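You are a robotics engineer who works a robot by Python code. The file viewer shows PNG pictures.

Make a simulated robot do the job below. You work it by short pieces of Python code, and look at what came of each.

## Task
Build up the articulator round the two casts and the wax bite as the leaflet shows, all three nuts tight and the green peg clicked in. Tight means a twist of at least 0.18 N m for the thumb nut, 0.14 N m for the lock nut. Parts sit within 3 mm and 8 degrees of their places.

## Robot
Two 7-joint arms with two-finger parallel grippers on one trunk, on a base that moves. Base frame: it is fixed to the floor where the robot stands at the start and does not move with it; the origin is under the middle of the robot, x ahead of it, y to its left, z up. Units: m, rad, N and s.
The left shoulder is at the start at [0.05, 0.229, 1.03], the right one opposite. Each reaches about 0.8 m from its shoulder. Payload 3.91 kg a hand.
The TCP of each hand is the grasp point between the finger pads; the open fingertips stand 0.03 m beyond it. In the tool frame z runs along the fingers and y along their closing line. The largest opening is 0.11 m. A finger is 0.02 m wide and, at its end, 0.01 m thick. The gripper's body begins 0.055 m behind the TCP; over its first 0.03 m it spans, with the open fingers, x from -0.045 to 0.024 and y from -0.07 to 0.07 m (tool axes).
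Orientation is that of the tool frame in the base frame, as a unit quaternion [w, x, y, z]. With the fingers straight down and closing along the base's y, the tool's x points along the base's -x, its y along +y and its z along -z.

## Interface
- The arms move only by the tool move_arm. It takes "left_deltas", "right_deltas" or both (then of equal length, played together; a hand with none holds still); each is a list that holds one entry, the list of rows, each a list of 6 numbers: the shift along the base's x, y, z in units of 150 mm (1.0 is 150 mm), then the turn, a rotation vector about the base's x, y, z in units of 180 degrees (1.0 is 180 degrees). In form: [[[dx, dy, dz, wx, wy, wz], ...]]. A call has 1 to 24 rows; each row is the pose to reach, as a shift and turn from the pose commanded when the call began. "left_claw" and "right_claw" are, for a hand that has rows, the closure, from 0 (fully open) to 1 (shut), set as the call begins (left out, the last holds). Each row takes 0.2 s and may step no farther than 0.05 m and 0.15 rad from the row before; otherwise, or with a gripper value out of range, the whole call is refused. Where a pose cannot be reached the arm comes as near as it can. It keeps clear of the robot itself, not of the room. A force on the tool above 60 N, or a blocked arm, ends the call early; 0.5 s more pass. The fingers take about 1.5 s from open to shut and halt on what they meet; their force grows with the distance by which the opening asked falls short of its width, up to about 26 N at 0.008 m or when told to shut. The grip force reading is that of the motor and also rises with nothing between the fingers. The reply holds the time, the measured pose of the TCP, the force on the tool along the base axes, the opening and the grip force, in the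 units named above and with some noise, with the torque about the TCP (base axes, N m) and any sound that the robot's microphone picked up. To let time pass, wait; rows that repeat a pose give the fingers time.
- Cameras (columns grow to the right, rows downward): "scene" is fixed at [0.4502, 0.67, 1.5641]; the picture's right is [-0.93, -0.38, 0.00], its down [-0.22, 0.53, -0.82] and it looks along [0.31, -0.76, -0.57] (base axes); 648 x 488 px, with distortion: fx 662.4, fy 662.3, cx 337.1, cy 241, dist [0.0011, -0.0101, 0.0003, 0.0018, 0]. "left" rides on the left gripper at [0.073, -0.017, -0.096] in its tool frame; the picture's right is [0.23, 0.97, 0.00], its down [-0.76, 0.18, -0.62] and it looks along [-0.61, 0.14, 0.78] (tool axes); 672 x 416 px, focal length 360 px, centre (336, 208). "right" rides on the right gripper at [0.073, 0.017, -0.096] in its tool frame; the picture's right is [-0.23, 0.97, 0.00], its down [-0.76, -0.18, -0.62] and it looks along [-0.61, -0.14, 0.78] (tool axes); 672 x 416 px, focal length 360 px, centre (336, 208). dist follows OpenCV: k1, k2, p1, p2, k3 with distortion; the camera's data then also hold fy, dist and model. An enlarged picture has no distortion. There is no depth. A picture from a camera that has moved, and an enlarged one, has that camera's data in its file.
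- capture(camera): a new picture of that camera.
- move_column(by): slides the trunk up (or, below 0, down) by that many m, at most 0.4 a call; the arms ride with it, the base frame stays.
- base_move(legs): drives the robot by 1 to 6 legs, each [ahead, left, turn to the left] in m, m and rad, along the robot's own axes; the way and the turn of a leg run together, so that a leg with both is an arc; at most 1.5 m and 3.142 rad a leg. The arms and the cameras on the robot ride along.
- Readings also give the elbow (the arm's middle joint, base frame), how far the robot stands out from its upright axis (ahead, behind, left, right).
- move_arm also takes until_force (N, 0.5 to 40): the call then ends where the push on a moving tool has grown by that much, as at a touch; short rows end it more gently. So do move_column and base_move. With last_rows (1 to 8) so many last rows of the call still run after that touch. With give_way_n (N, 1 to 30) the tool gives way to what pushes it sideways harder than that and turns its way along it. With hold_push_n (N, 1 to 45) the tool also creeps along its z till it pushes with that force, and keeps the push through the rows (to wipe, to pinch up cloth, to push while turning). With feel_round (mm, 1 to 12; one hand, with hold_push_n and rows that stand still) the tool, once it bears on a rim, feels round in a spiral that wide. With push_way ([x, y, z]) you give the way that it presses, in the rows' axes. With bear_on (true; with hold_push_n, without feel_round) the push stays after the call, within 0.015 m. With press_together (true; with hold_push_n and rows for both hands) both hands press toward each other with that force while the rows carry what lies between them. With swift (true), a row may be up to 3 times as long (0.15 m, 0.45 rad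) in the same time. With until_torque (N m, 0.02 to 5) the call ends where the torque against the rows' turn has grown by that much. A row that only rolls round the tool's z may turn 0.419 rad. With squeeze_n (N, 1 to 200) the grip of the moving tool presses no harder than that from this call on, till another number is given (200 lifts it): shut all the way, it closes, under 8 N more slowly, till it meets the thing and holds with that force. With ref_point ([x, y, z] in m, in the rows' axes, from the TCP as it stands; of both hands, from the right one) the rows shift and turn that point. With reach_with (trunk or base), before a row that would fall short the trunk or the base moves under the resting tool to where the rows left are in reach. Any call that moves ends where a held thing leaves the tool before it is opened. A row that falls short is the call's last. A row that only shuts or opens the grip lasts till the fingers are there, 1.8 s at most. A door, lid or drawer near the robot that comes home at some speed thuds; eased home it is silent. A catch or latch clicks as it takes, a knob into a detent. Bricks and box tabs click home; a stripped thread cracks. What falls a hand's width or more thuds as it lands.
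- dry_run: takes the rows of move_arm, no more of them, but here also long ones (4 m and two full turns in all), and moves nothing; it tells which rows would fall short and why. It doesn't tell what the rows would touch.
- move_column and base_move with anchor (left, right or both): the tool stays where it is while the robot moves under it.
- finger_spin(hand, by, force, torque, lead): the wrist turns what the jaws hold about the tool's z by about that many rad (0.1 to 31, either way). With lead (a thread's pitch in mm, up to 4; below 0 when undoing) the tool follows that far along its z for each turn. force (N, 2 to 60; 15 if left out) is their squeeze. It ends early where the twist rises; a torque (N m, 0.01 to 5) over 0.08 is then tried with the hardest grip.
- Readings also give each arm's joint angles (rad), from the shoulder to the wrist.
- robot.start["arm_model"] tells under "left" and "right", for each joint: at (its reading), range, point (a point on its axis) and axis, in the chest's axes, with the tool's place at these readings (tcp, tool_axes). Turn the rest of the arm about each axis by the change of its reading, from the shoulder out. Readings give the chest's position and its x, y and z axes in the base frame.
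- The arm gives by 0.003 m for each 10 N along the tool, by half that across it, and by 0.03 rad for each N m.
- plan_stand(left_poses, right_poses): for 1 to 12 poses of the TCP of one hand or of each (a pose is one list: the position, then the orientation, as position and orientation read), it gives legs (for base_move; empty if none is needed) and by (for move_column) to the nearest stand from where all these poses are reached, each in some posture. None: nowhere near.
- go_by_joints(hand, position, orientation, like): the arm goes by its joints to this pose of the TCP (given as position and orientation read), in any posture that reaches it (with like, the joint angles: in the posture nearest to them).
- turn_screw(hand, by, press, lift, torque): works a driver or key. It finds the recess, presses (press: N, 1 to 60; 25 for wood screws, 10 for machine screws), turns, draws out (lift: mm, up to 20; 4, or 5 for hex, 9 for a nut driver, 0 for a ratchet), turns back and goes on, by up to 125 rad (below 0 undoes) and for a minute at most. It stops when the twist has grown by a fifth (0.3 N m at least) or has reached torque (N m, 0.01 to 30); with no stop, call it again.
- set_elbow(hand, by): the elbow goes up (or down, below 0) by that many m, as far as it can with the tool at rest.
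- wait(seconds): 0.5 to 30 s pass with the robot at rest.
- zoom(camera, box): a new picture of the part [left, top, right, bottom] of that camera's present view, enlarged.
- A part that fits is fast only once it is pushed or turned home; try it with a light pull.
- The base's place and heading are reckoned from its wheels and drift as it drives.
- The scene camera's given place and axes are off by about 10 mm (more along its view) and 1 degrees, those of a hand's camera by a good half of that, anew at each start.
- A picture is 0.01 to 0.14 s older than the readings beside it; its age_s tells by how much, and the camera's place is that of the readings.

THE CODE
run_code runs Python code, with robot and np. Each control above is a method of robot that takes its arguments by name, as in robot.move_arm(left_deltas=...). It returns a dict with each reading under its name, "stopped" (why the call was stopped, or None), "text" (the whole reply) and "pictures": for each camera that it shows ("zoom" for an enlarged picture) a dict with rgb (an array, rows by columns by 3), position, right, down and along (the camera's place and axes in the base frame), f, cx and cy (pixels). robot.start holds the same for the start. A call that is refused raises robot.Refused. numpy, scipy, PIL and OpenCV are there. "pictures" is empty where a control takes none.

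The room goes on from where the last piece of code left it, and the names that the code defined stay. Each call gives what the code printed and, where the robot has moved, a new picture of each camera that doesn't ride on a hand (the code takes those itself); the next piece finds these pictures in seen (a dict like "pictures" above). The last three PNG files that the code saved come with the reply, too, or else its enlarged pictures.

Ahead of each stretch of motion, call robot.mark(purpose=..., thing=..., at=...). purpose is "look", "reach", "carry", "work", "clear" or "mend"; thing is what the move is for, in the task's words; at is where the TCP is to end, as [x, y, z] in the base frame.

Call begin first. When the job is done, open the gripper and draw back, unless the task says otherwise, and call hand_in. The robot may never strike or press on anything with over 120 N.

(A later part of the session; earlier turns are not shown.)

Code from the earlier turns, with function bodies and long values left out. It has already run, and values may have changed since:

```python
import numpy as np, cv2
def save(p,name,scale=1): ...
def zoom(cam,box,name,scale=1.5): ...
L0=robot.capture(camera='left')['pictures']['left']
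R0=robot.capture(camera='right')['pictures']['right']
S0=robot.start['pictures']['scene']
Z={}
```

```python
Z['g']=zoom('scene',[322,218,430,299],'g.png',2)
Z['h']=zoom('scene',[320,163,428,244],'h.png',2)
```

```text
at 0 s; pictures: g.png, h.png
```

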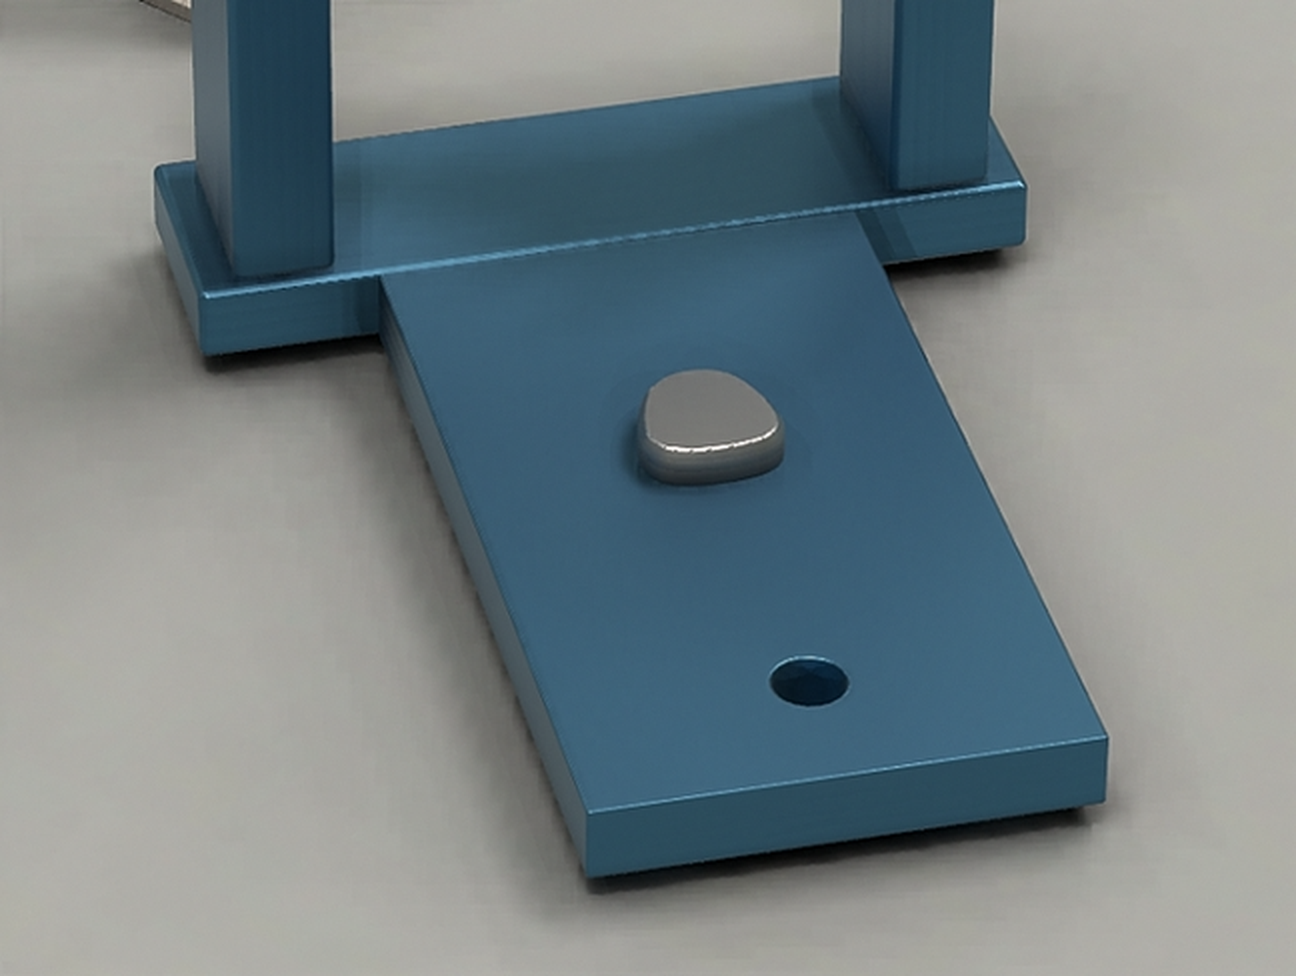

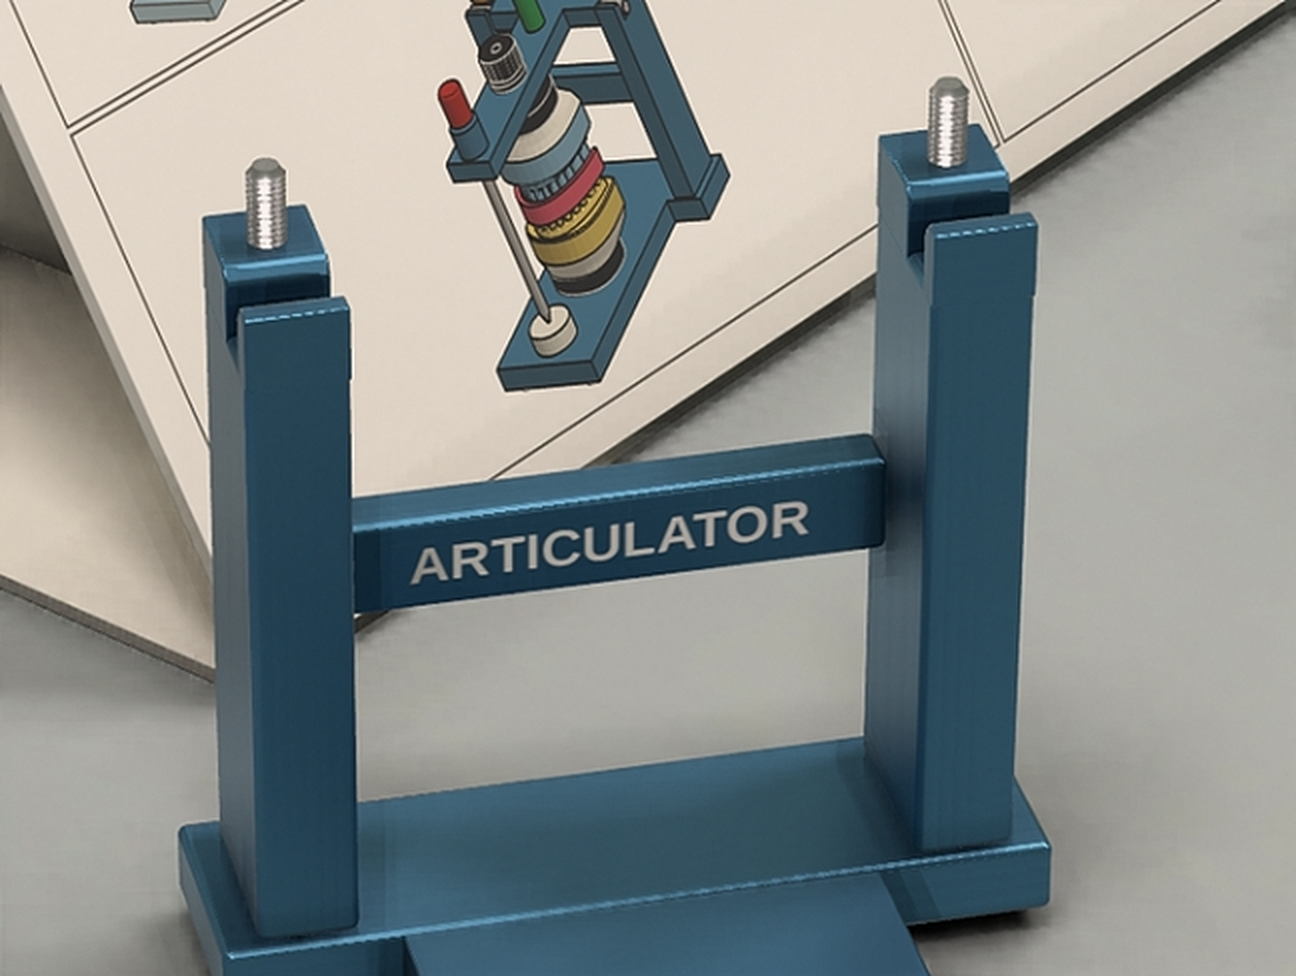

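```python
Z['R1']=zoom('right',[255,222,395,330],'R1.png',2)
Z['R2']=zoom('right',[410,150,600,300],'R2.png',2)
Z['L1']=zoom('left',[130,160,360,300],'L1.png',2)
for k in ['R1','R2','L1']: print({a:b for a,b in Z[k].items() if a!='rgb'},Z[k]['rgb'].shape)
```

```text
{'position': array([ 0.3142, -0.1345,  1.2911]), 'right': array([0.2283, 0.9736, 0.001 ]), 'down': array([ 0.762 , -0.1792,  0.6222]), 'along': array([ 0.606 , -0.1413, -0.7828]), 'f': 1388.6, 'cx': 378.4, 'cy': -53.9, 'age_s': 0.029} (416, 672, 3)
{'position': array([ 0.3142, -0.1345,  1.2911]), 'right': array([0.2283, 0.9736, 0.001 ]), 'down': array([ 0.762 , -0.1792,  0.6222]), 'along': array([ 0.606 , -0.1413, -0.7828]), 'f': 999.8, 'cx': -132.7, 'cy': 160.9, 'age_s': 0.029} (416, 672, 3)
{'position': array([0.3047, 0.16  , 1.2752]), 'right': array([-0.2285,  0.9736, -0.001 ]), 'down': array([0.7599, 0.179 , 0.6249]), 'along': array([ 0.6085,  0.142 , -0.7808]), 'f': 1053.3, 'cx': 601.9, 'cy': 143.7, 'age_s': 0.023} (416, 672, 3)
at 0 s; pictures: R1.png, R2.png, L1.png
```

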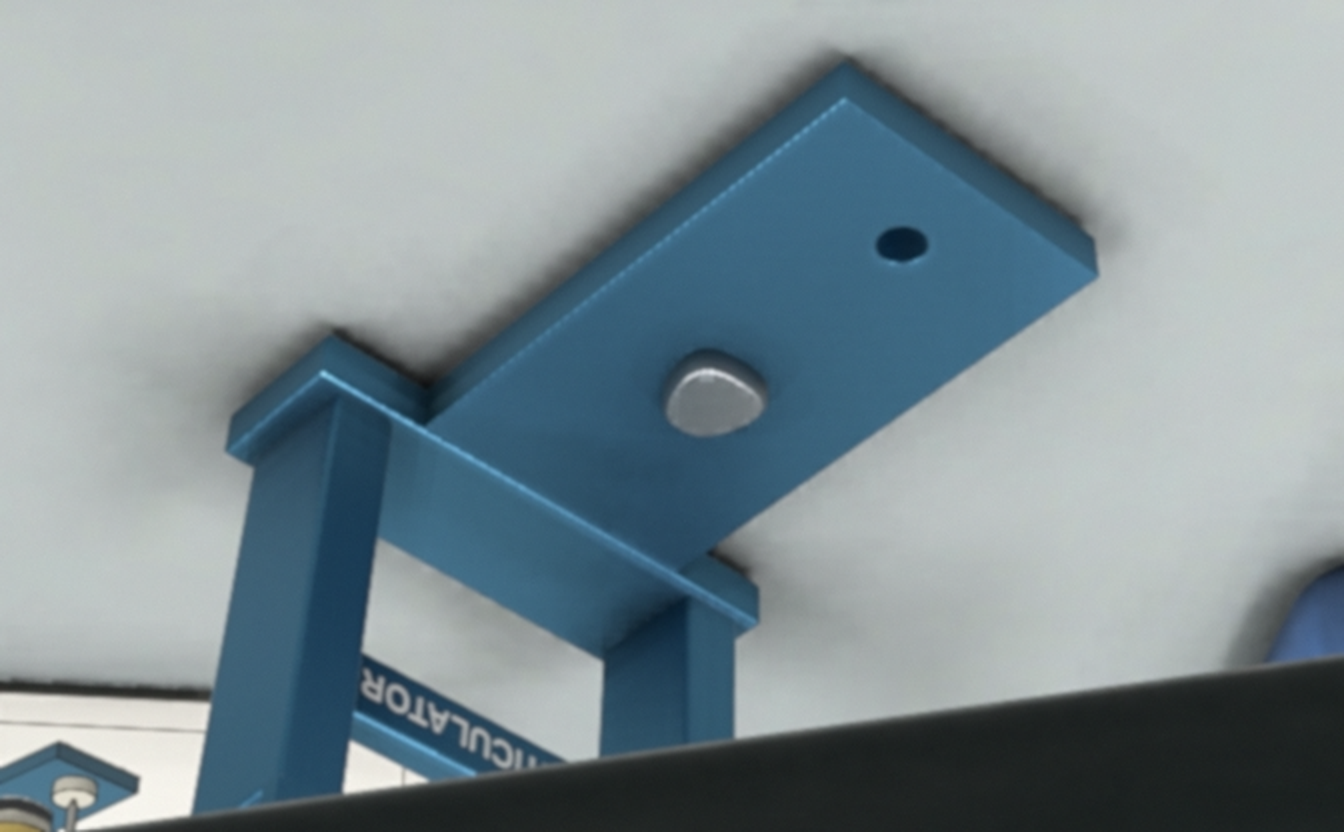

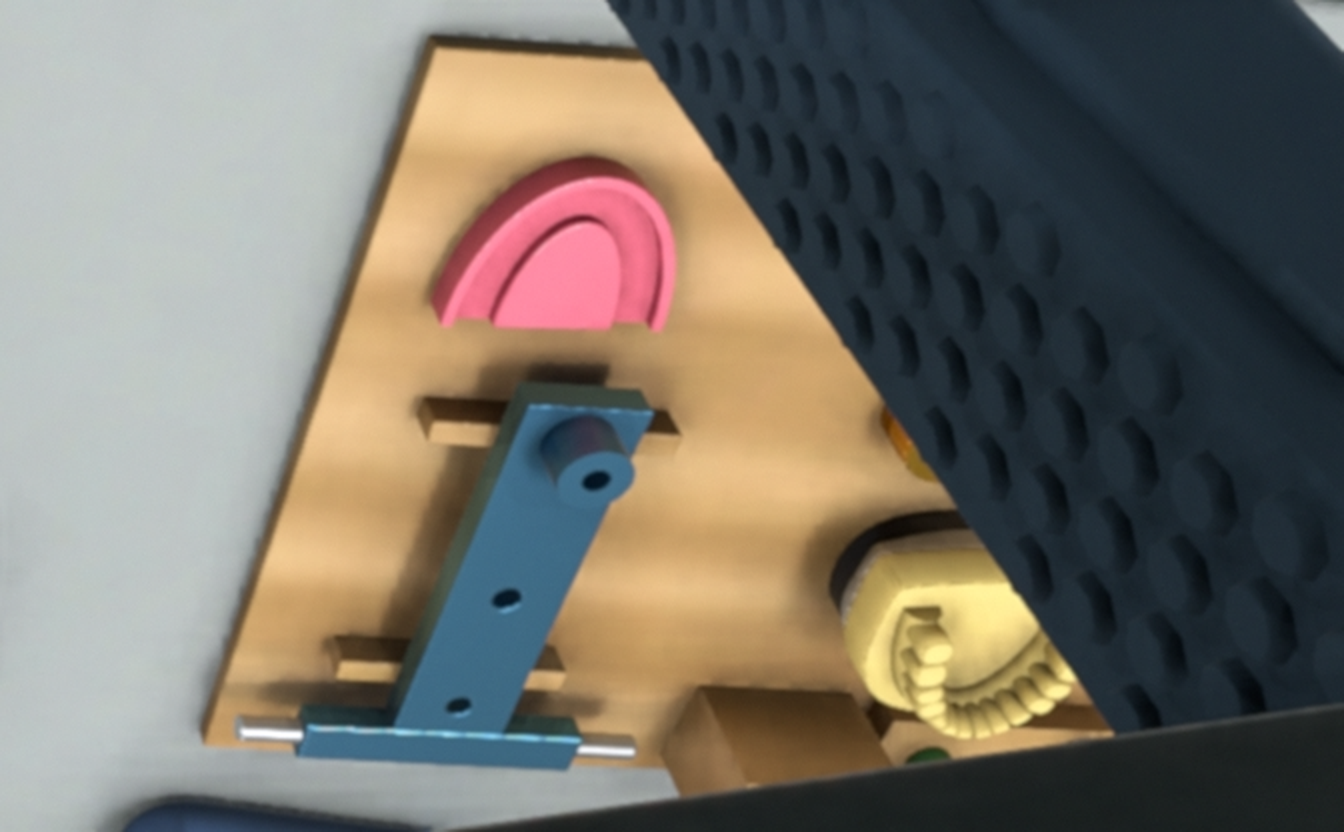

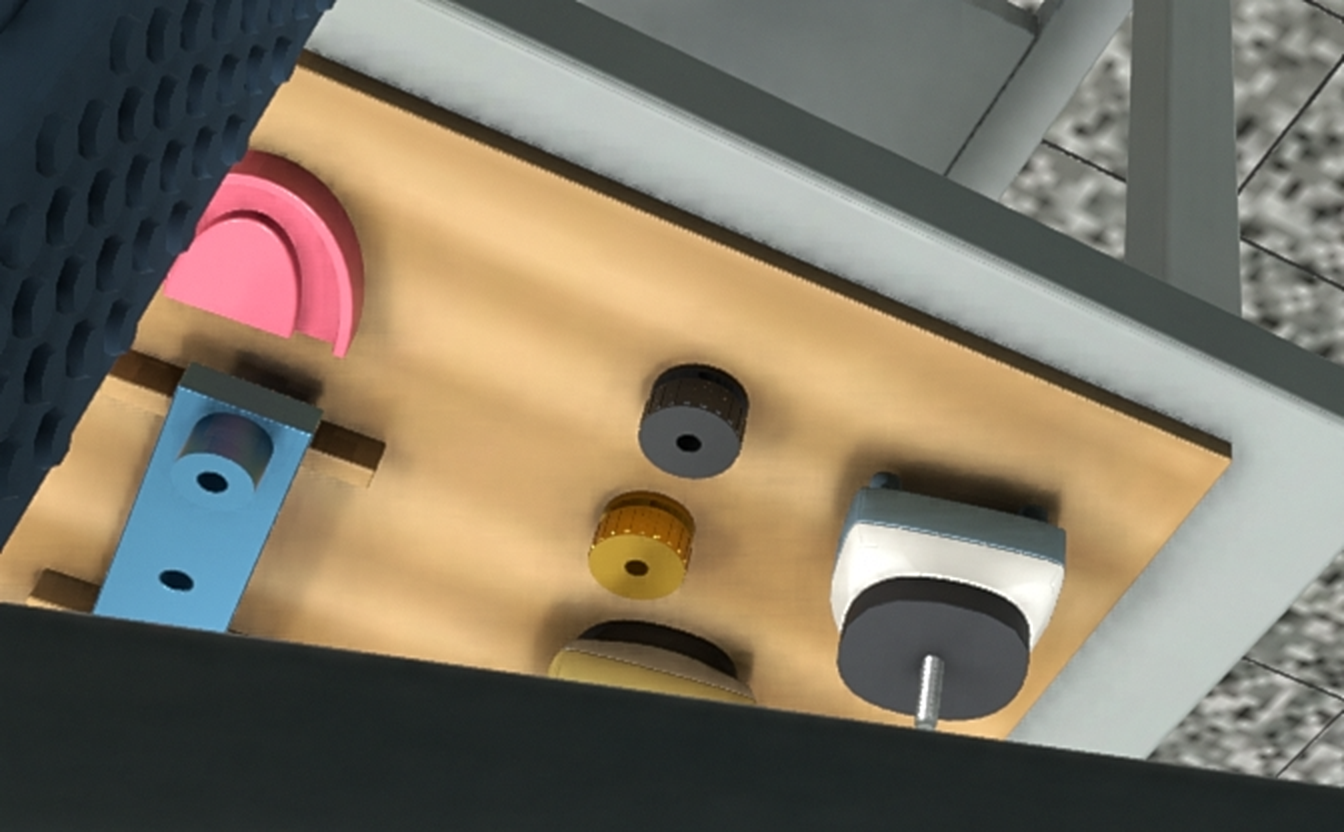

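```python
for i in range(4):
    r=robot.capture(camera='left'); p=r['pictures']['left']; print(p['position'],p['along'],p['right'],[k for k in r.keys()])
print(r['text'])
import inspect
print([m for m in dir(robot) if not m.startswith('_')])
```

```text
[0.3047 0.16   1.2752] [ 0.6085  0.142  -0.7808] [-0.2285  0.9736 -0.001 ] ['stopped', 'text', 'taken', 'pictures']
[0.3047 0.16   1.2752] [ 0.6085  0.142  -0.7808] [-0.2285  0.9736 -0.001 ] ['stopped', 'text', 'taken', 'pictures']
[0.3047 0.16   1.2752] [ 0.6085  0.142  -0.7808] [-0.2285  0.9736 -0.001 ] ['stopped', 'text', 'taken', 'pictures']
[0.3047 0.16   1.2752] [ 0.6085  0.142  -0.7808] [-0.2285  0.9736 -0.001 ] ['stopped', 'text', 'taken', 'pictures']
taken
['Refused', 'start']
at 0 s; pictures: none, as the robot has not moved
```

```python
from scipy.optimize import least_squares
from scipy.spatial.transform import Rotation as Rot
np.set_printoptions(precision=4,suppress=True,linewidth=160)
CAM={k:'scene' for k in 'abcdefgh'}; CAM.update(R1='right',R2='right',L1='left')
CAL={'scene':np.zeros(6),'left':np.zeros(6),'right':np.zeros(6)}
def pose(v,cal=None):
    z=Z[v]; c=(cal or CAL)[CAM[v]]
    R=np.array([z['right'],z['down'],z['along']]).T
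    U,_,Vt=np.linalg.svd(R); R=U@Vt
    return np.array(z['position'])+R@c[:3], R@Rot.from_rotvec(c[3:]).as_matrix()
def proj(v,P,cal=None,s=2):
    p,R=pose(v,cal); z=Z[v]; q=(np.asarray(P)-p)@R
    return np.stack([z['f']*q[...,0]/q[...,2]+z['cx'],z['f']*q[...,1]/q[...,2]+z['cy']],-1)*s
def ray(v,uv,cal=None,s=2):
    p,R=pose(v,cal); z=Z[v]; d=R@np.array([(uv[0]/s-z['cx'])/z['f'],(uv[1]/s-z['cy'])/z['f'],1]); return p,d/np.linalg.norm(d)
def onz(v,uv,h,s=2):
    p,d=ray(v,uv,s=s); return p+d*(h-p[2])/d[2]
def tri(obs,cal=None):
    A=np.zeros((3,3));b=np.zeros(3)
    for v,uv in obs.items():
        p,d=ray(v,uv,cal); M=np.eye(3)-np.outer(d,d); A+=M;b+=M@p
    return np.linalg.solve(A,b)
OBS={
'bFL':{'g':(589,813),'R1':(1098,274)},'bFR':{'g':(1108,737),'R1':(846,99)},
'bHole':{'g':(809,681),'R1':(902,244)},'bCL':{'g':(205,293),'R1':(757,623)},'bCR':{'g':(1025,183),'R1':(323,374)},
'aH1':{'e':(486,356),'R2':(458,706)},'aH2':{'e':(755,508),'R2':(506,599),'L1':(176,580)},'aBoss':{'e':(1124,628),'R2':(596,480),'L1':(212,482)},
'aF1':{'e':(1286,686),'R2':(527,405),'L1':(178,387)},'aF2':{'e':(1114,838),'R2':(653,410),'L1':(314,433)},
'nB':{'d':(1062,208),'L1':(688,442)},'n1':{'c':(1110,553),'L1':(636,568)},
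'brd1':{'f':(1243,528),'R2':(435,45)},
}
for k,o in OBS.items():
    P=tri(o); print(k,P,[ (proj(v,P)-uv).round(0) for v,uv in o.items()])
```

```text
bFL [ 0.7325 -0.1566  0.8806] [array([-39., -80.]), array([ 12., -58.])]
bFR [ 0.6702 -0.197   0.8828] [array([-42., -77.]), array([ 13., -62.])]
bHole [ 0.7129 -0.1943  0.8824] [array([-38., -77.]), array([ 13., -58.])]
bCL [ 0.8268 -0.2511  0.8834] [array([-26., -76.]), array([ 13., -52.])]
bCR [ 0.7191 -0.3201  0.8871] [array([-28., -71.]), array([ 15., -55.])]
aH1 [ 0.7981 -0.0257  0.8916] [array([-44., -91.]), array([  8., -43.])]
aH2 [ 0.7559 -0.0107  0.8929] [array([-58., -94.]), array([ 15., -40.]), array([ -5., -11.])]
aBoss [0.7003 0.0071 0.9075] [array([-64., -95.]), array([ 16., -41.]), array([ -3., -14.])]
aF1 [ 0.6844 -0.0054  0.8928] [array([-69., -94.]), array([ 18., -40.]), array([ -4., -17.])]
aF2 [0.6942 0.0262 0.892 ] [array([-66., -94.]), array([ 15., -40.]), array([ -2., -13.])]
nB [0.6754 0.1213 0.8869] [array([-25., -76.]), array([ 25., -25.])]
n1 [0.7239 0.1115 0.8871] [array([-19., -71.]), array([ 23., -23.])]
brd1 [ 0.5827 -0.0227  0.8684] [array([-69., -79.]), array([ 10., -52.])]
at 0 s; pictures: none, as the robot has not moved
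```

```python
OBS.update({
'bFLb':{'g':(589,877),'R1':(1094,238)},'bFRb':{'g':(1106,801),'R1':(848,59)},
'bJR':{'g':(853,210),'R1':(428,425)},
})
SINGLE={'bJL':('g',(382,275)),'bRL':('g',(156,167))}
def ba(OBS,extra=None,cams=('scene','left','right'),sig=2.0,verbose=True):
    names=list(OBS); P0=np.array([tri(OBS[k]) for k in names])
    x0=np.r_[np.concatenate([CAL[c] for c in cams]),P0.ravel()]
    pri={'scene':np.array([.007,.007,.012,.012,.012,.012]),'left':np.array([.004]*3+[.007]*3),'right':np.array([.004]*3+[.007]*3)}
    def un(x):
        cal=dict(CAL)
        for i,c in enumerate(cams): cal[c]=x[6*i:6*i+6]
        return cal,dict(zip(names,x[6*len(cams):].reshape(-1,3)))
    def f(x):
        cal,P=un(x); r=[cal[c]/pri[c] for c in cams]
        for k in names:
            for v,uv in OBS[k].items(): r.append((proj(v,P[k],cal)-uv)/sig)
        if extra: r.append(np.array(extra(P,cal)))
        return np.concatenate(r)
    s=least_squares(f,x0,x_scale=0.001); cal,P=un(s.x)
    if verbose:
        print('cost',s.cost,{c:cal[c] for c in cams})
        for k in names: print(k,P[k],[(v,(proj(v,P[k],cal)-uv).round(0)) for v,uv in OBS[k].items()])
    return cal,P
def plumb(v,a,b,cal):
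    _,d1=ray(v,a,cal);_,d2=ray(v,b,cal); n=np.cross(d1,d2); return n[2]/np.linalg.norm(n)
def extra(P,cal):
    r=[]
    for grp in (['bFL','bFR','bHole','bJR'],['bCL','bCR'],['aH1','aH2','aF1','aF2'],['nB','n1']):
        z=np.array([P[k][2] for k in grp]); r+=list((z-z.mean())/0.0003)
    r.append((P['bCL'][2]-P['bFL'][2])/0.001)
    u=P['bFL']-P['bFR']; w=P['bJR']-P['bFR']; r.append(u@w/np.linalg.norm(u)/np.linalg.norm(w)/0.004)
    u=P['aF1']-P['aF2']; w=P['aH1']-P['aBoss']; r.append(u[:2]@w[:2]/np.linalg.norm(u)/np.linalg.norm(w)/0.01)
    r.append(plumb('h',(351,400),(357,915),cal)/0.003); r.append(plumb('h',(1031,300),(1012,830),cal)/0.003)
    r.append(plumb('h',(204,230),(219,820),cal)/0.003); r.append(plumb('h',(877,220),(864,735),cal)/0.003)
    return r
cal,P=ba(OBS,extra); CAL.update(cal)
```

```text
cost 12.048615534547698 {'scene': array([-0.0001, -0.0077,  0.0012,  0.0025, -0.021 ,  0.0147]), 'left': array([ 0.002 , -0.0005, -0.0019, -0.0019, -0.0009,  0.0004]), 'right': array([ 0.0001, -0.0009,  0.0034,  0.0067, -0.0038, -0.0007])}
bFL [ 0.7552 -0.1637  0.8672] [('g', array([ 1., -1.])), ('R1', array([1., 1.]))]
bFR [ 0.6923 -0.2062  0.8674] [('g', array([-1., -0.])), ('R1', array([-1., -1.]))]
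bHole [ 0.7362 -0.2033  0.8673] [('g', array([-0.,  0.])), ('R1', array([-0., -0.]))]
bCL [ 0.8555 -0.2632  0.8673] [('g', array([ 0., -0.])), ('R1', array([0., 0.]))]
bCR [ 0.7464 -0.3369  0.8674] [('g', array([-1., -0.])), ('R1', array([-0., -1.]))]
aH1 [ 0.8198 -0.029   0.8812] [('e', array([-0., -0.])), ('R2', array([ 0., -1.]))]
aH2 [ 0.7754 -0.015   0.8812] [('e', array([-0.,  0.])), ('R2', array([-0., -1.])), ('L1', array([-1.,  1.]))]
aBoss [0.7175 0.0035 0.8966] [('e', array([ 0., -0.])), ('R2', array([-1., -0.])), ('L1', array([ 1., -0.]))]
aF1 [ 0.7012 -0.0093  0.8812] [('e', array([-0., -1.])), ('R2', array([ 1., -0.])), ('L1', array([ 0., -2.]))]
aF2 [0.7113 0.023  0.8811] [('e', array([0., 1.])), ('R2', array([-1.,  1.])), ('L1', array([-1.,  2.]))]
nB [0.6986 0.1158 0.874 ] [('d', array([ 0., -1.])), ('L1', array([ 1., -0.]))]
n1 [0.7494 0.1053 0.8741] [('c', array([-0.,  0.])), ('L1', array([-0., -0.]))]
brd1 [ 0.5986 -0.0256  0.8585] [('f', array([1., 1.])), ('R2', array([-0.,  2.]))]
bFLb [ 0.7553 -0.1638  0.8556] [('g', array([-0., -1.])), ('R1', array([ 0., -1.]))]
bFRb [ 0.6916 -0.2053  0.8565] [('g', array([0., 0.])), ('R1', array([-0.,  1.]))]
bJR [ 0.7689 -0.3197  0.8674] [('g', array([0., 2.])), ('R1', array([-1.,  2.]))]
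at 0 s; pictures: none, as the robot has not moved
```

```python
def above(v,uv,xy):
    p,d=ray(v,uv); t=((np.asarray(xy)[:2]-p[:2])@d[:2])/(d[:2]@d[:2]); return p+t*d
zb=0.858
print('rack'); a=onz('a',(860,545),zb); print(a, above('a',(850,478),a)); zr=above('a',(850,478),a)[2]
wb=onz('a',(328,742),zr); print('white bottom',wb, above('a',(317,680),wb))
print(onz('a',(185,700),zr+.012),onz('a',(450,668),zr+.012))
gb=onz('a',(643,492),zr); print('green',gb,above('a',(597,222),gb), onz('a',(585,495),zr)-onz('a',(702,488),zr))
a=onz('a',(915,502),zb); t=above('a',(877,268),a); print('block',a,t)
pb=onz('b',(393,752),t[2]); print('pin',pb,above('b',(287,152),pb),above('b',(305,268),pb))
print('nut2',onz('c',(122,739),0.874), 'dia',np.linalg.norm(onz('c',(7,745),0.874)-onz('c',(240,735),0.874)))
print('lower cast',onz('c',(600,540),zb))
for uv in [(603,572),(893,262)]: print(onz('c',uv,zb+.035))
print('upper', onz('d',(470,418),zb+.05))
print('wax',onz('f',(368,615),zb),above('f',(369,556),onz('f',(368,615),zb)),onz('f',(640,280),zb+.011),onz('f',(835,600),zb+.011))
print('key',onz('g',(710,410),0.873))
pl=onz('h',(258,935),0.8673); pr=onz('h',(1012,838),0.8673); print(pl,pr,above('h',(243,318),pl),above('h',(1036,225),pr))
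# table corners
Z['S0']=dict(S0); CAM['S0']='scene'
for uv in [(8,313),(470,122),(645,195),(345,487),(120,470)]: print(uv,onz('S0',uv,0.853,s=1))
print('leaflet',onz('S0',(456,149),0.853,s=1),onz('S0',(338,218),0.853,s=1),onz('S0',(273,189),0.853,s=1))
print('tray',onz('S0',(294,285),0.875,s=1),onz('S0',(120,380),0.875,s=1))
```

```text
rack
[0.872  0.1057 0.858 ] [0.8719 0.1056 0.8695]
white bottom [0.9076 0.1647 0.8695] [0.9073 0.1644 0.8798]
[0.9188 0.1739 0.8815] [0.8928 0.1584 0.8815]
green [0.8941 0.1168 0.8695] [0.8938 0.1165 0.9143] [0.0126 0.0062 0.    ]
block [0.8693 0.097  0.858 ] [0.8694 0.0971 0.8977]
pin [0.8783 0.0682 0.8977] [0.8798 0.0693 0.9925] [0.8798 0.0692 0.9751]
nut2 [0.8419 0.1712 0.874 ] dia 0.026283746191738823
lower cast [0.8135 0.1126 0.858 ]
[0.7932 0.1438 0.893 ]
[0.7838 0.0891 0.893 ]
upper [0.7331 0.1912 0.908 ]
wax [0.6934 0.0265 0.858 ] [0.6933 0.0264 0.8681] [ 0.6781 -0.0294  0.869 ] [0.6386 0.0137 0.869 ]
key [ 0.7694 -0.2541  0.873 ]
[ 0.8532 -0.2692  0.8673] [ 0.7522 -0.3362  0.8673] [ 0.8531 -0.2692  0.9779] [ 0.7523 -0.3361  0.9779]
(8, 313) [1.303  0.1062 0.853 ]
(470, 122) [ 0.7581 -0.895   0.853 ]
(645, 195) [ 0.3368 -0.665   0.853 ]
(345, 487) [0.6529 0.2057 0.853 ]
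(120, 470) [0.9299 0.2895 0.853 ]
leaflet [ 0.7537 -0.736   0.853 ] [ 0.8985 -0.3601  0.853 ] [ 1.0745 -0.4176  0.853 ]
tray [ 0.8737 -0.1094  0.875 ] [1.0117 0.177  0.875 ]
at 0 s; pictures: none, as the robot has not moved
```

```python
Z['R0']=R0; CAM['R0']='right'; Z['L0']=L0; CAM['L0']='left'
Z['R3']=zoom('right',[0,0,336,208],'R3.png',2); CAM['R3']='right'
Z['R4']=zoom('right',[300,0,636,208],'R4.png',2); CAM['R4']='right'
Z['S1']=zoom('scene',[400,230,648,488],'S1.png',2); CAM['S1']='scene'
def quat(psi):
    R=Rot.from_euler('z',psi,degrees=True)*Rot.from_quat([0,1,0,0]); q=R.as_quat(); return [q[3],q[0],q[1],q[2]]
poses=[[0.907,0.165,0.90]+quat(30),[0.736,-0.203,0.90]+quat(60),[0.8135,0.113,0.91]+quat(-10),[0.769,-0.254,0.92]+quat(124),[0.66,0.005,0.89]+quat(165),[0.733,0.191,0.92]+quat(-2),[0.858,-0.29,1.03]+quat(124),[0.77,-0.35,1.03]+quat(124),[0.736,-0.203,1.16]+quat(90)]
r=robot.plan_stand(left_poses=poses); print(r)
```

```text
{'stopped': None, 'text': 'legs: [[0.3, -0.15, 0.0], [0.0, 0.0, -0.524]]\nby: 0.2', 'legs': [[0.3, -0.15, 0.0], [0.0, 0.0, -0.524]], 'by': 0.2, 'pictures': {}}
at 0 s; pictures: scene, R3.png, R4.png, S1.png
```

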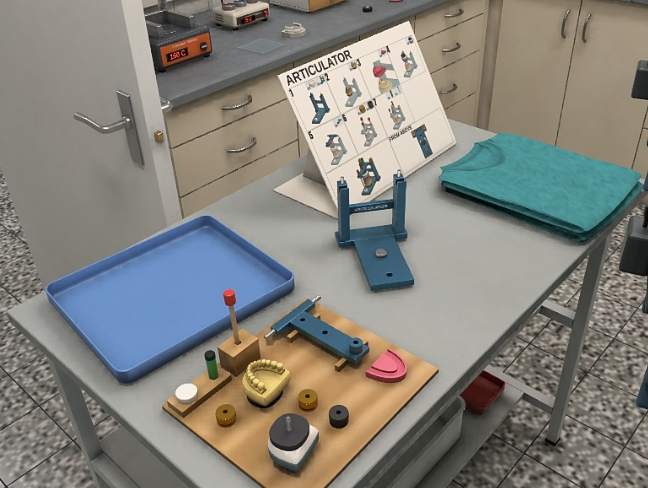

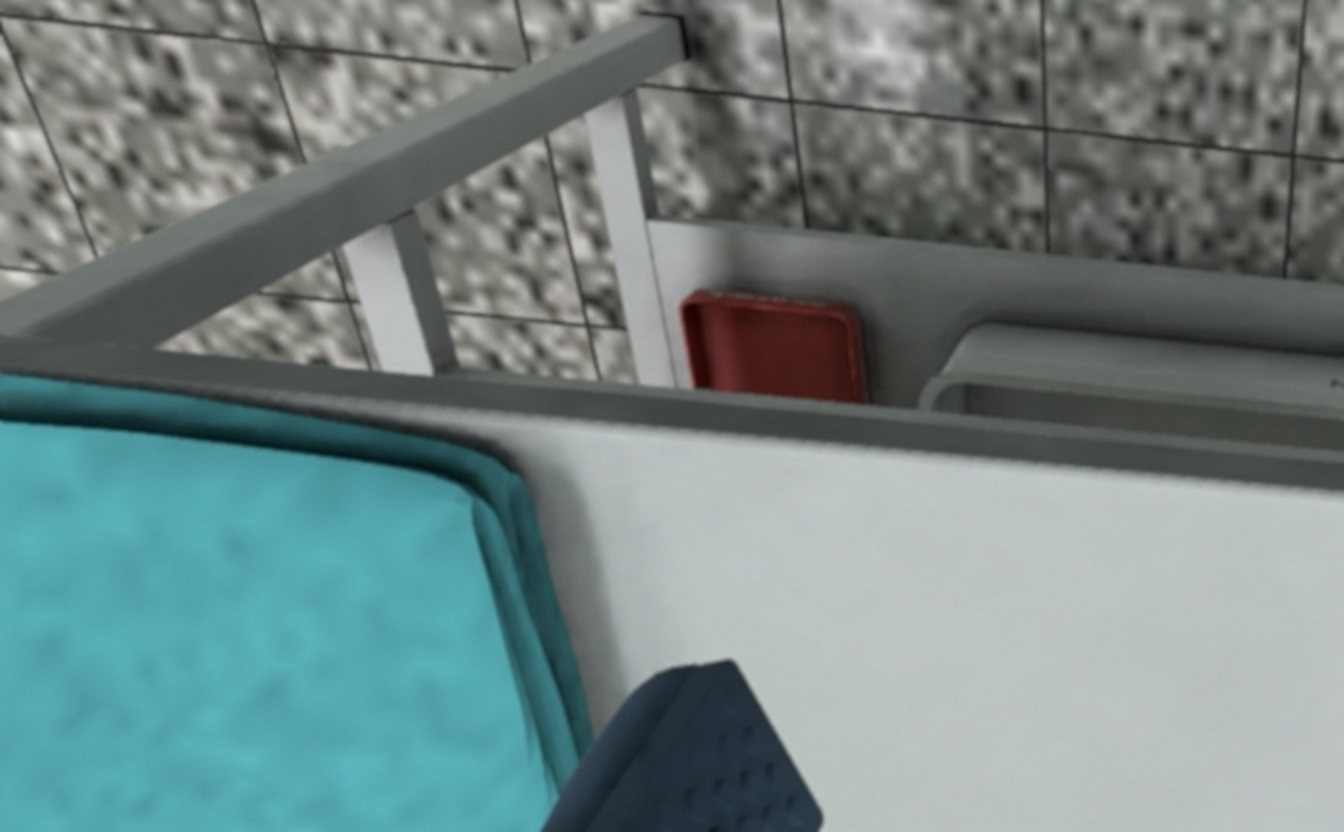

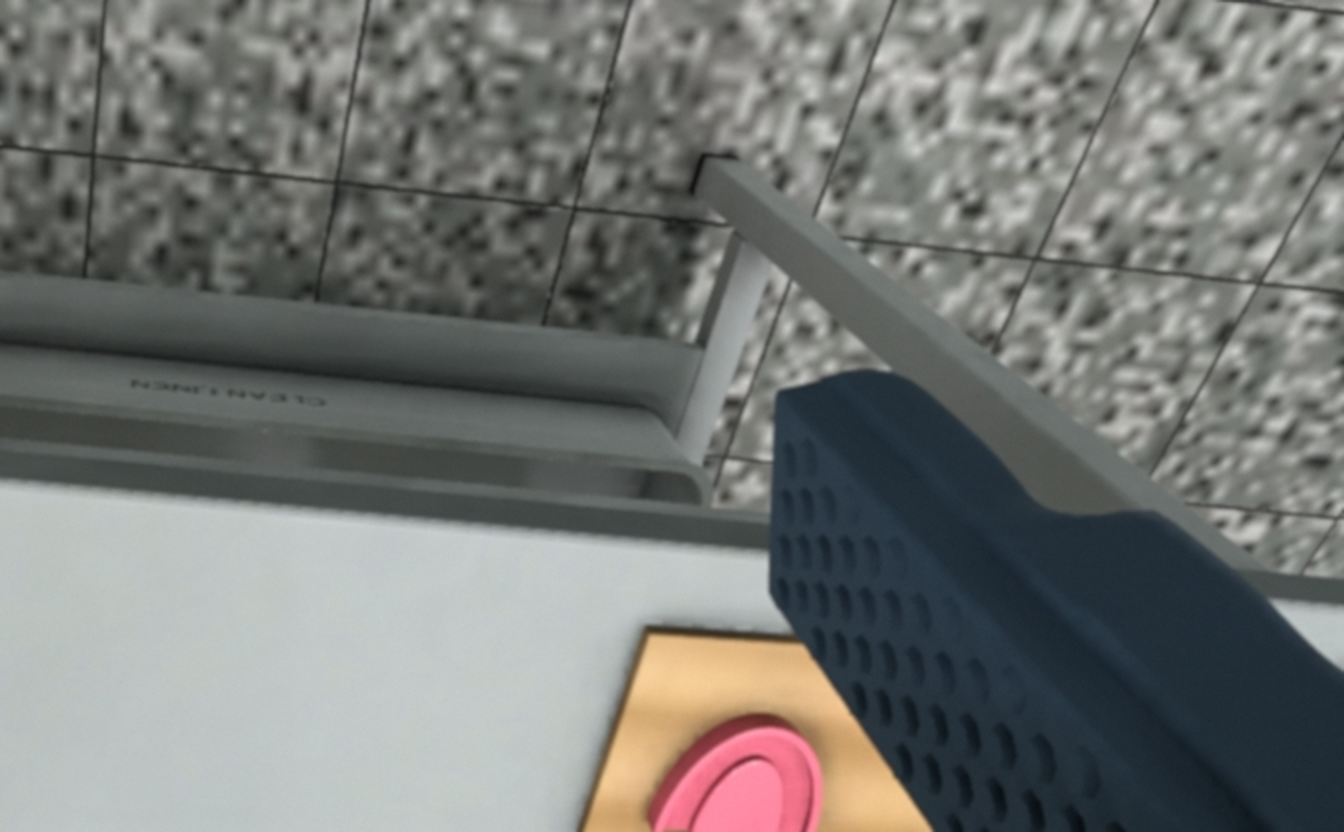

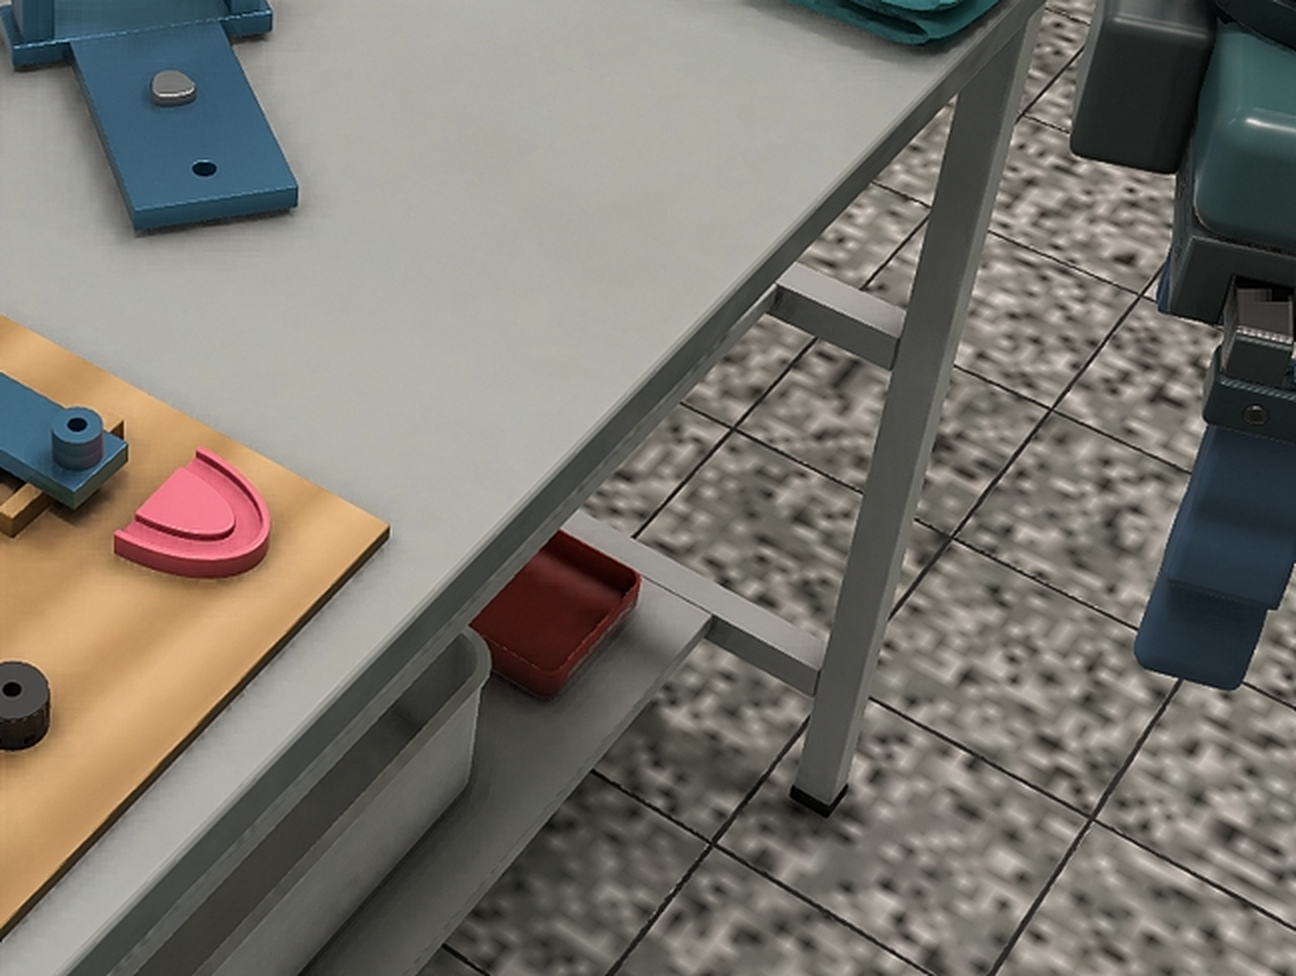

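```python
def T(p,h=-19.3):
    c,s=np.cos(np.radians(h)),np.sin(np.radians(h)); return np.array([c*p[0]+s*p[1],-s*p[0]+c*p[1],p[2]])
sh=tri({'R3':(648,221),'S1':(711,614)}); print('shelf',sh,T(sh))
for v,uv,h in [('R3',(683,16),0),('R4',(703,156),0),('R4',(703,346),sh[2]),('R4',(100,488),.853),('R3',(600,427),.853),('R4',(750,546),.853),('S1',(828,815),0)]:
    p=onz(v,uv,h); print(v,uv,p,T(p))
p0=np.array(robot.start['left_position'])
for tgt in [(0.3,0.2,0.3),(0.2,0.2,0.25),(0.2,0.0,0.6),(0.12,0.0,0.75),(0.15,0.0,0.85)]:
    d=(np.array(tgt)-p0)/0.15
    try:
        r=robot.dry_run(left_deltas=[[[d[0],d[1],d[2],0,0,0]]]); print(tgt,r['text'])
    except Exception as e: print(tgt,e)
```

```text
shelf [ 0.4981 -0.7281  0.1327] [ 0.7108 -0.5226  0.1327]
R3 (683, 16) [ 0.3847 -0.6888  0.    ] [ 0.5908 -0.5229  0.    ]
R4 (703, 156) [0.7101 0.245  0.    ] [0.5892 0.466  0.    ]
R4 (703, 346) [0.8154 0.2063 0.1327] [0.7014 0.4642 0.1327]
R4 (100, 488) [ 0.5065 -0.1955  0.853 ] [ 0.5427 -0.0171  0.853 ]
R3 (600, 427) [ 0.4363 -0.4047  0.853 ] [ 0.5455 -0.2378  0.853 ]
R4 (750, 546) [0.5758 0.009  0.853 ] [0.5404 0.1988 0.853 ]
S1 (828, 815) [ 0.3876 -0.6878  0.    ] [ 0.5931 -0.521   0.    ]
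(0.3, 0.2, 0.3) left hand would fall short: row 1 (row 1: the arm would meet the robot's body; short by 0.164 m and 0.0 rad; no clear posture reaches the last pose from here; it does with the base -0.1 m ahead and 0.0 to the left and the trunk moved by -0.15; with reach_with the robot looks for a place from which the rows are in reach)
(0.2, 0.2, 0.25) left hand would fall short: row 1 (row 1: the arm would meet the robot's body; short by 0.315 m and 0.0 rad; no clear posture reaches the last pose from here; it does with the base -0.2 m ahead and 0.0 to the left and the trunk moved by -0.15; with reach_with the robot looks for a place from which the rows are in reach)
(0.2, 0.0, 0.6) left hand would fall short: row 1 (row 1: the arm would meet the robot's body; short by 0.023 m and 0.0 rad; no clear posture reaches the last pose from here; it does with the base -0.071 m ahead and 0.071 to the left; with reach_with the robot looks for a place from which the rows are in reach)
(0.12, 0.0, 0.75) left hand would fall short: row 1 (row 1: the arm would meet the robot's body; short by 0.232 m and 0.0 rad; no clear posture reaches the last pose from here; it does with the base -0.1 m ahead and 0.0 to the left and the trunk moved by 0.15; with reach_with the robot looks for a place from which the rows are in reach)
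(0.15, 0.0, 0.85) left hand would fall short: row 1 (row 1: the arm would meet the robot's body; short by 0.155 m and 0.0 rad; no clear posture reaches the last pose from here; it does with the base -0.1 m ahead and 0.0 to the left; with reach_with the robot looks for a place from which the rows are in reach)
at 0 s; pictures: scene
```

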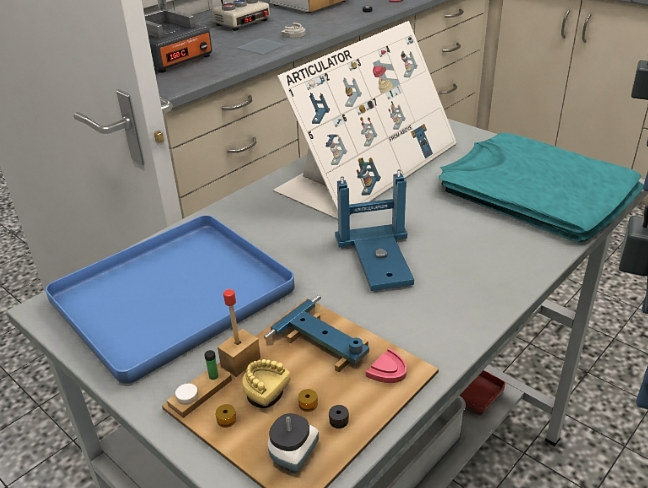

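```python
robot.mark(purpose='reach',thing='white incisal table (stand at the bench)',at=[0.67,-0.175,1.33])
r=robot.base_move(legs=[[0.287,-0.068,-0.524]]); print(r['text'])
if not r['stopped']:
    r=robot.move_column(by=0.15); print(r['text'])
LAST=r
def cap(cam,name,s=2):
    z=robot.capture(camera=cam)['pictures'][cam]; Z[name]=z; CAM[name]=cam; save(z,name+'.png',s); return z
def zm(cam,box,name,s=2):
    z=robot.zoom(camera=cam,box=[int(round(b)) for b in box])['pictures']['zoom']; Z[name]=z; CAM[name]=cam; save(z,name+'.png',s); return z
cap('left','L2'); cap('right','R5')
print(Z['L2']['position'],Z['R5']['position'])
```

```text
time: 2.3
left_position: [0.6745, -0.1715, 1.1811]
left_orientation: [0.001, 0.252, 0.968, 0.0]
left_wrist_force: [0.4, 0.6, -1.1]
left_moment: [0.03, 0.01, 0.02]
left_finger_gap: 0.1101
left_gripper_force: 0.1
left_joint angles: [2.442, 0.614, -1.669, 1.491, -0.859, 2.011, -2.138]
left_elbow: [0.6464, 0.0928, 1.2325]
right_position: [0.5255, -0.4612, 1.1958]
right_orientation: [0.0, 0.253, 0.968, 0.001]
right_wrist_force: [-0.4, 0.4, 0.4]
right_moment: [0.04, 0.03, 0.03]
right_finger_gap: 0.1101
right_gripper_force: 0.0
right_joint angles: [2.461, 0.517, -1.696, 1.379, -0.836, 2.011, -2.159]
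right_elbow: [0.2805, -0.5702, 1.2459]
trunk travel left (down, up): [-0.25, 0.253]
robot x, y, heading: [0.2589, -0.1405, -0.505]
stands out: [0.435, 0.295, 0.457, 0.432]
chest position: [0.2602, -0.1401, 1.0301]
chest axes: [[0.8732, -0.4873, -0.0003], [0.4873, 0.8732, 0.0002], [0.0002, -0.0003, 1.0]]
time: 4.7
left_position: [0.6755, -0.1711, 1.3301]
left_orientation: [0.001, 0.252, 0.968, 0.0]
left_wrist_force: [-1.6, 0.1, -0.1]
left_moment: [0.02, 0.03, 0.03]
left_finger_gap: 0.1101
left_gripper_force: 0.1
left_joint angles: [2.443, 0.613, -1.667, 1.485, -0.857, 2.014, -2.138]
left_elbow: [0.6461, 0.0922, 1.3813]
right_position: [0.525, -0.4622, 1.3451]
right_orientation: [0.0, 0.253, 0.968, 0.001]
right_wrist_force: [0.1, -0.8, 0.6]
right_moment: [0.02, -0.02, -0.01]
right_finger_gap: 0.1101
right_gripper_force: 0.1
right_joint angles: [2.464, 0.515, -1.698, 1.372, -0.834, 2.014, -2.162]
right_elbow: [0.2801, -0.5671, 1.3941]
trunk travel left (down, up): [-0.4, 0.103]
robot x, y, heading: [0.2594, -0.1409, -0.505]
stands out: [0.435, 0.295, 0.456, 0.431]
chest position: [0.2591, -0.1398, 1.1779]
chest axes: [[0.8731, -0.4876, -0.0002], [0.4876, 0.8731, 0.0], [0.0002, -0.0001, 1.0]]
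[ 0.6036 -0.1509  1.4262] [ 0.4691 -0.4115  1.4418]
at 5 s; pictures: scene, L2.png, R5.png
```

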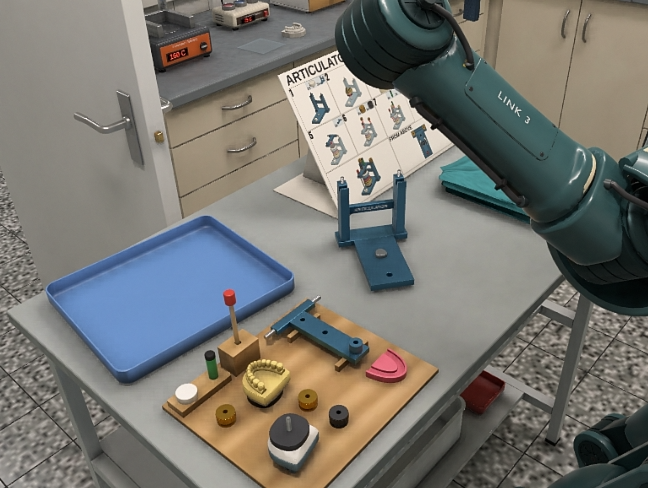

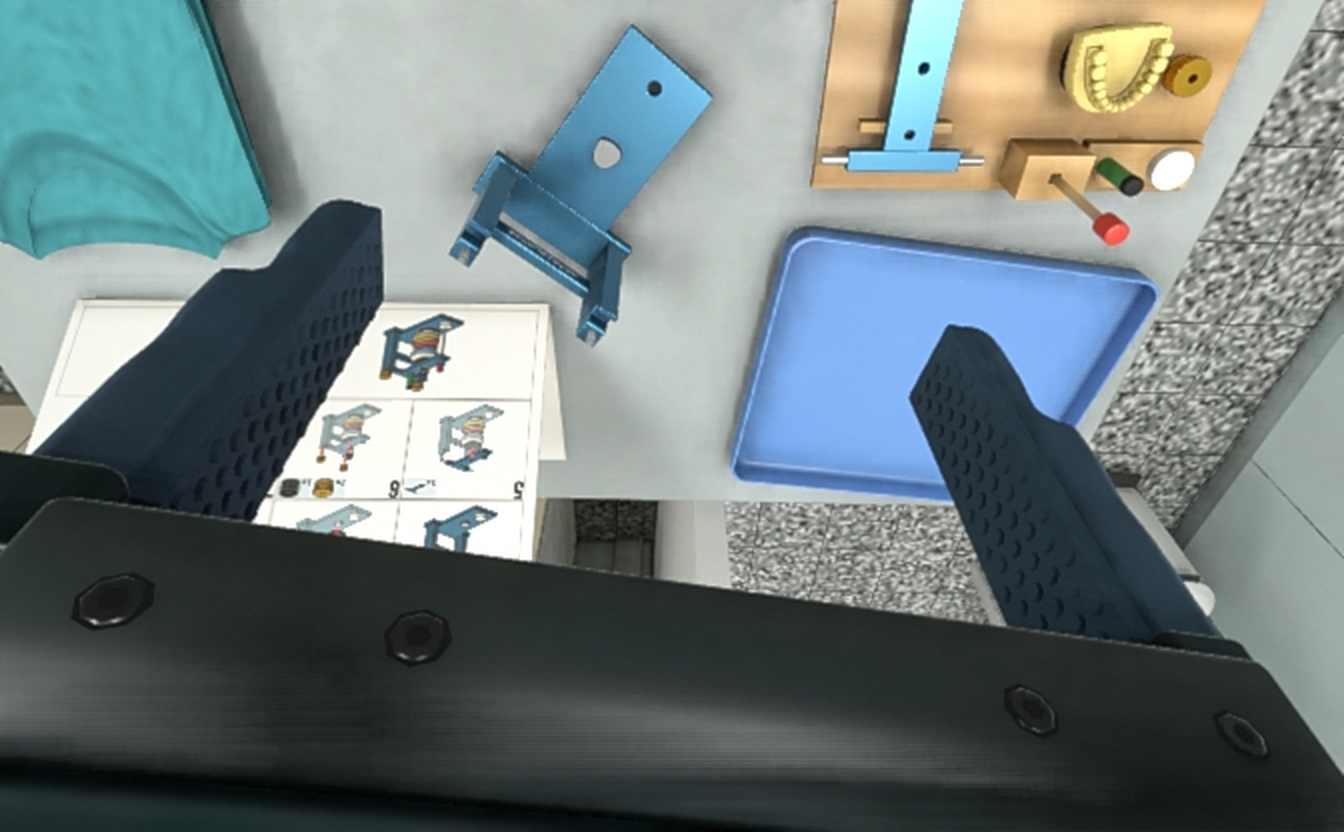

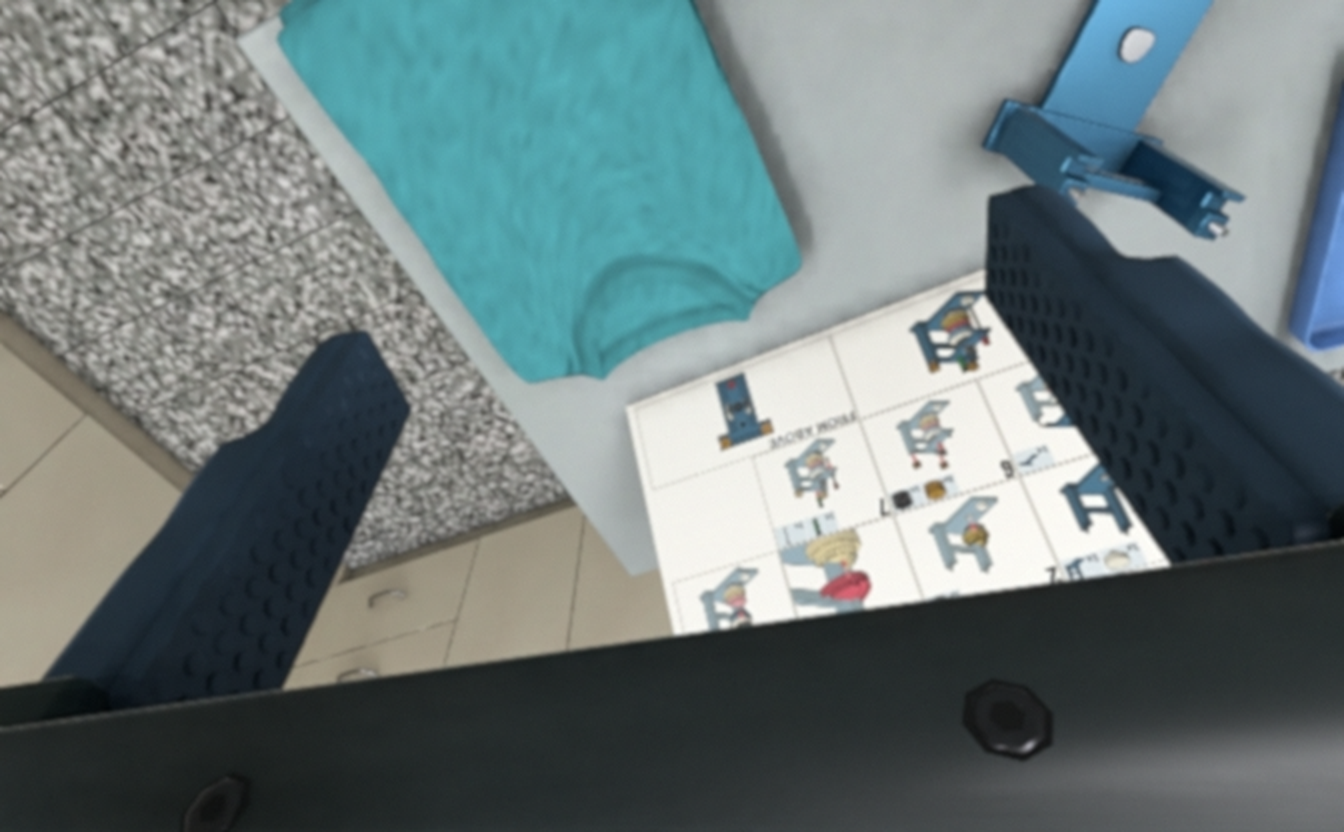

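```python
zm('left',[200,5,380,117],'L3'); zm('left',[210,90,350,180],'L4'); zm('left',[400,0,620,130],'L5')
```

```text
at 5 s; pictures: L3.png, L4.png, L5.png
```

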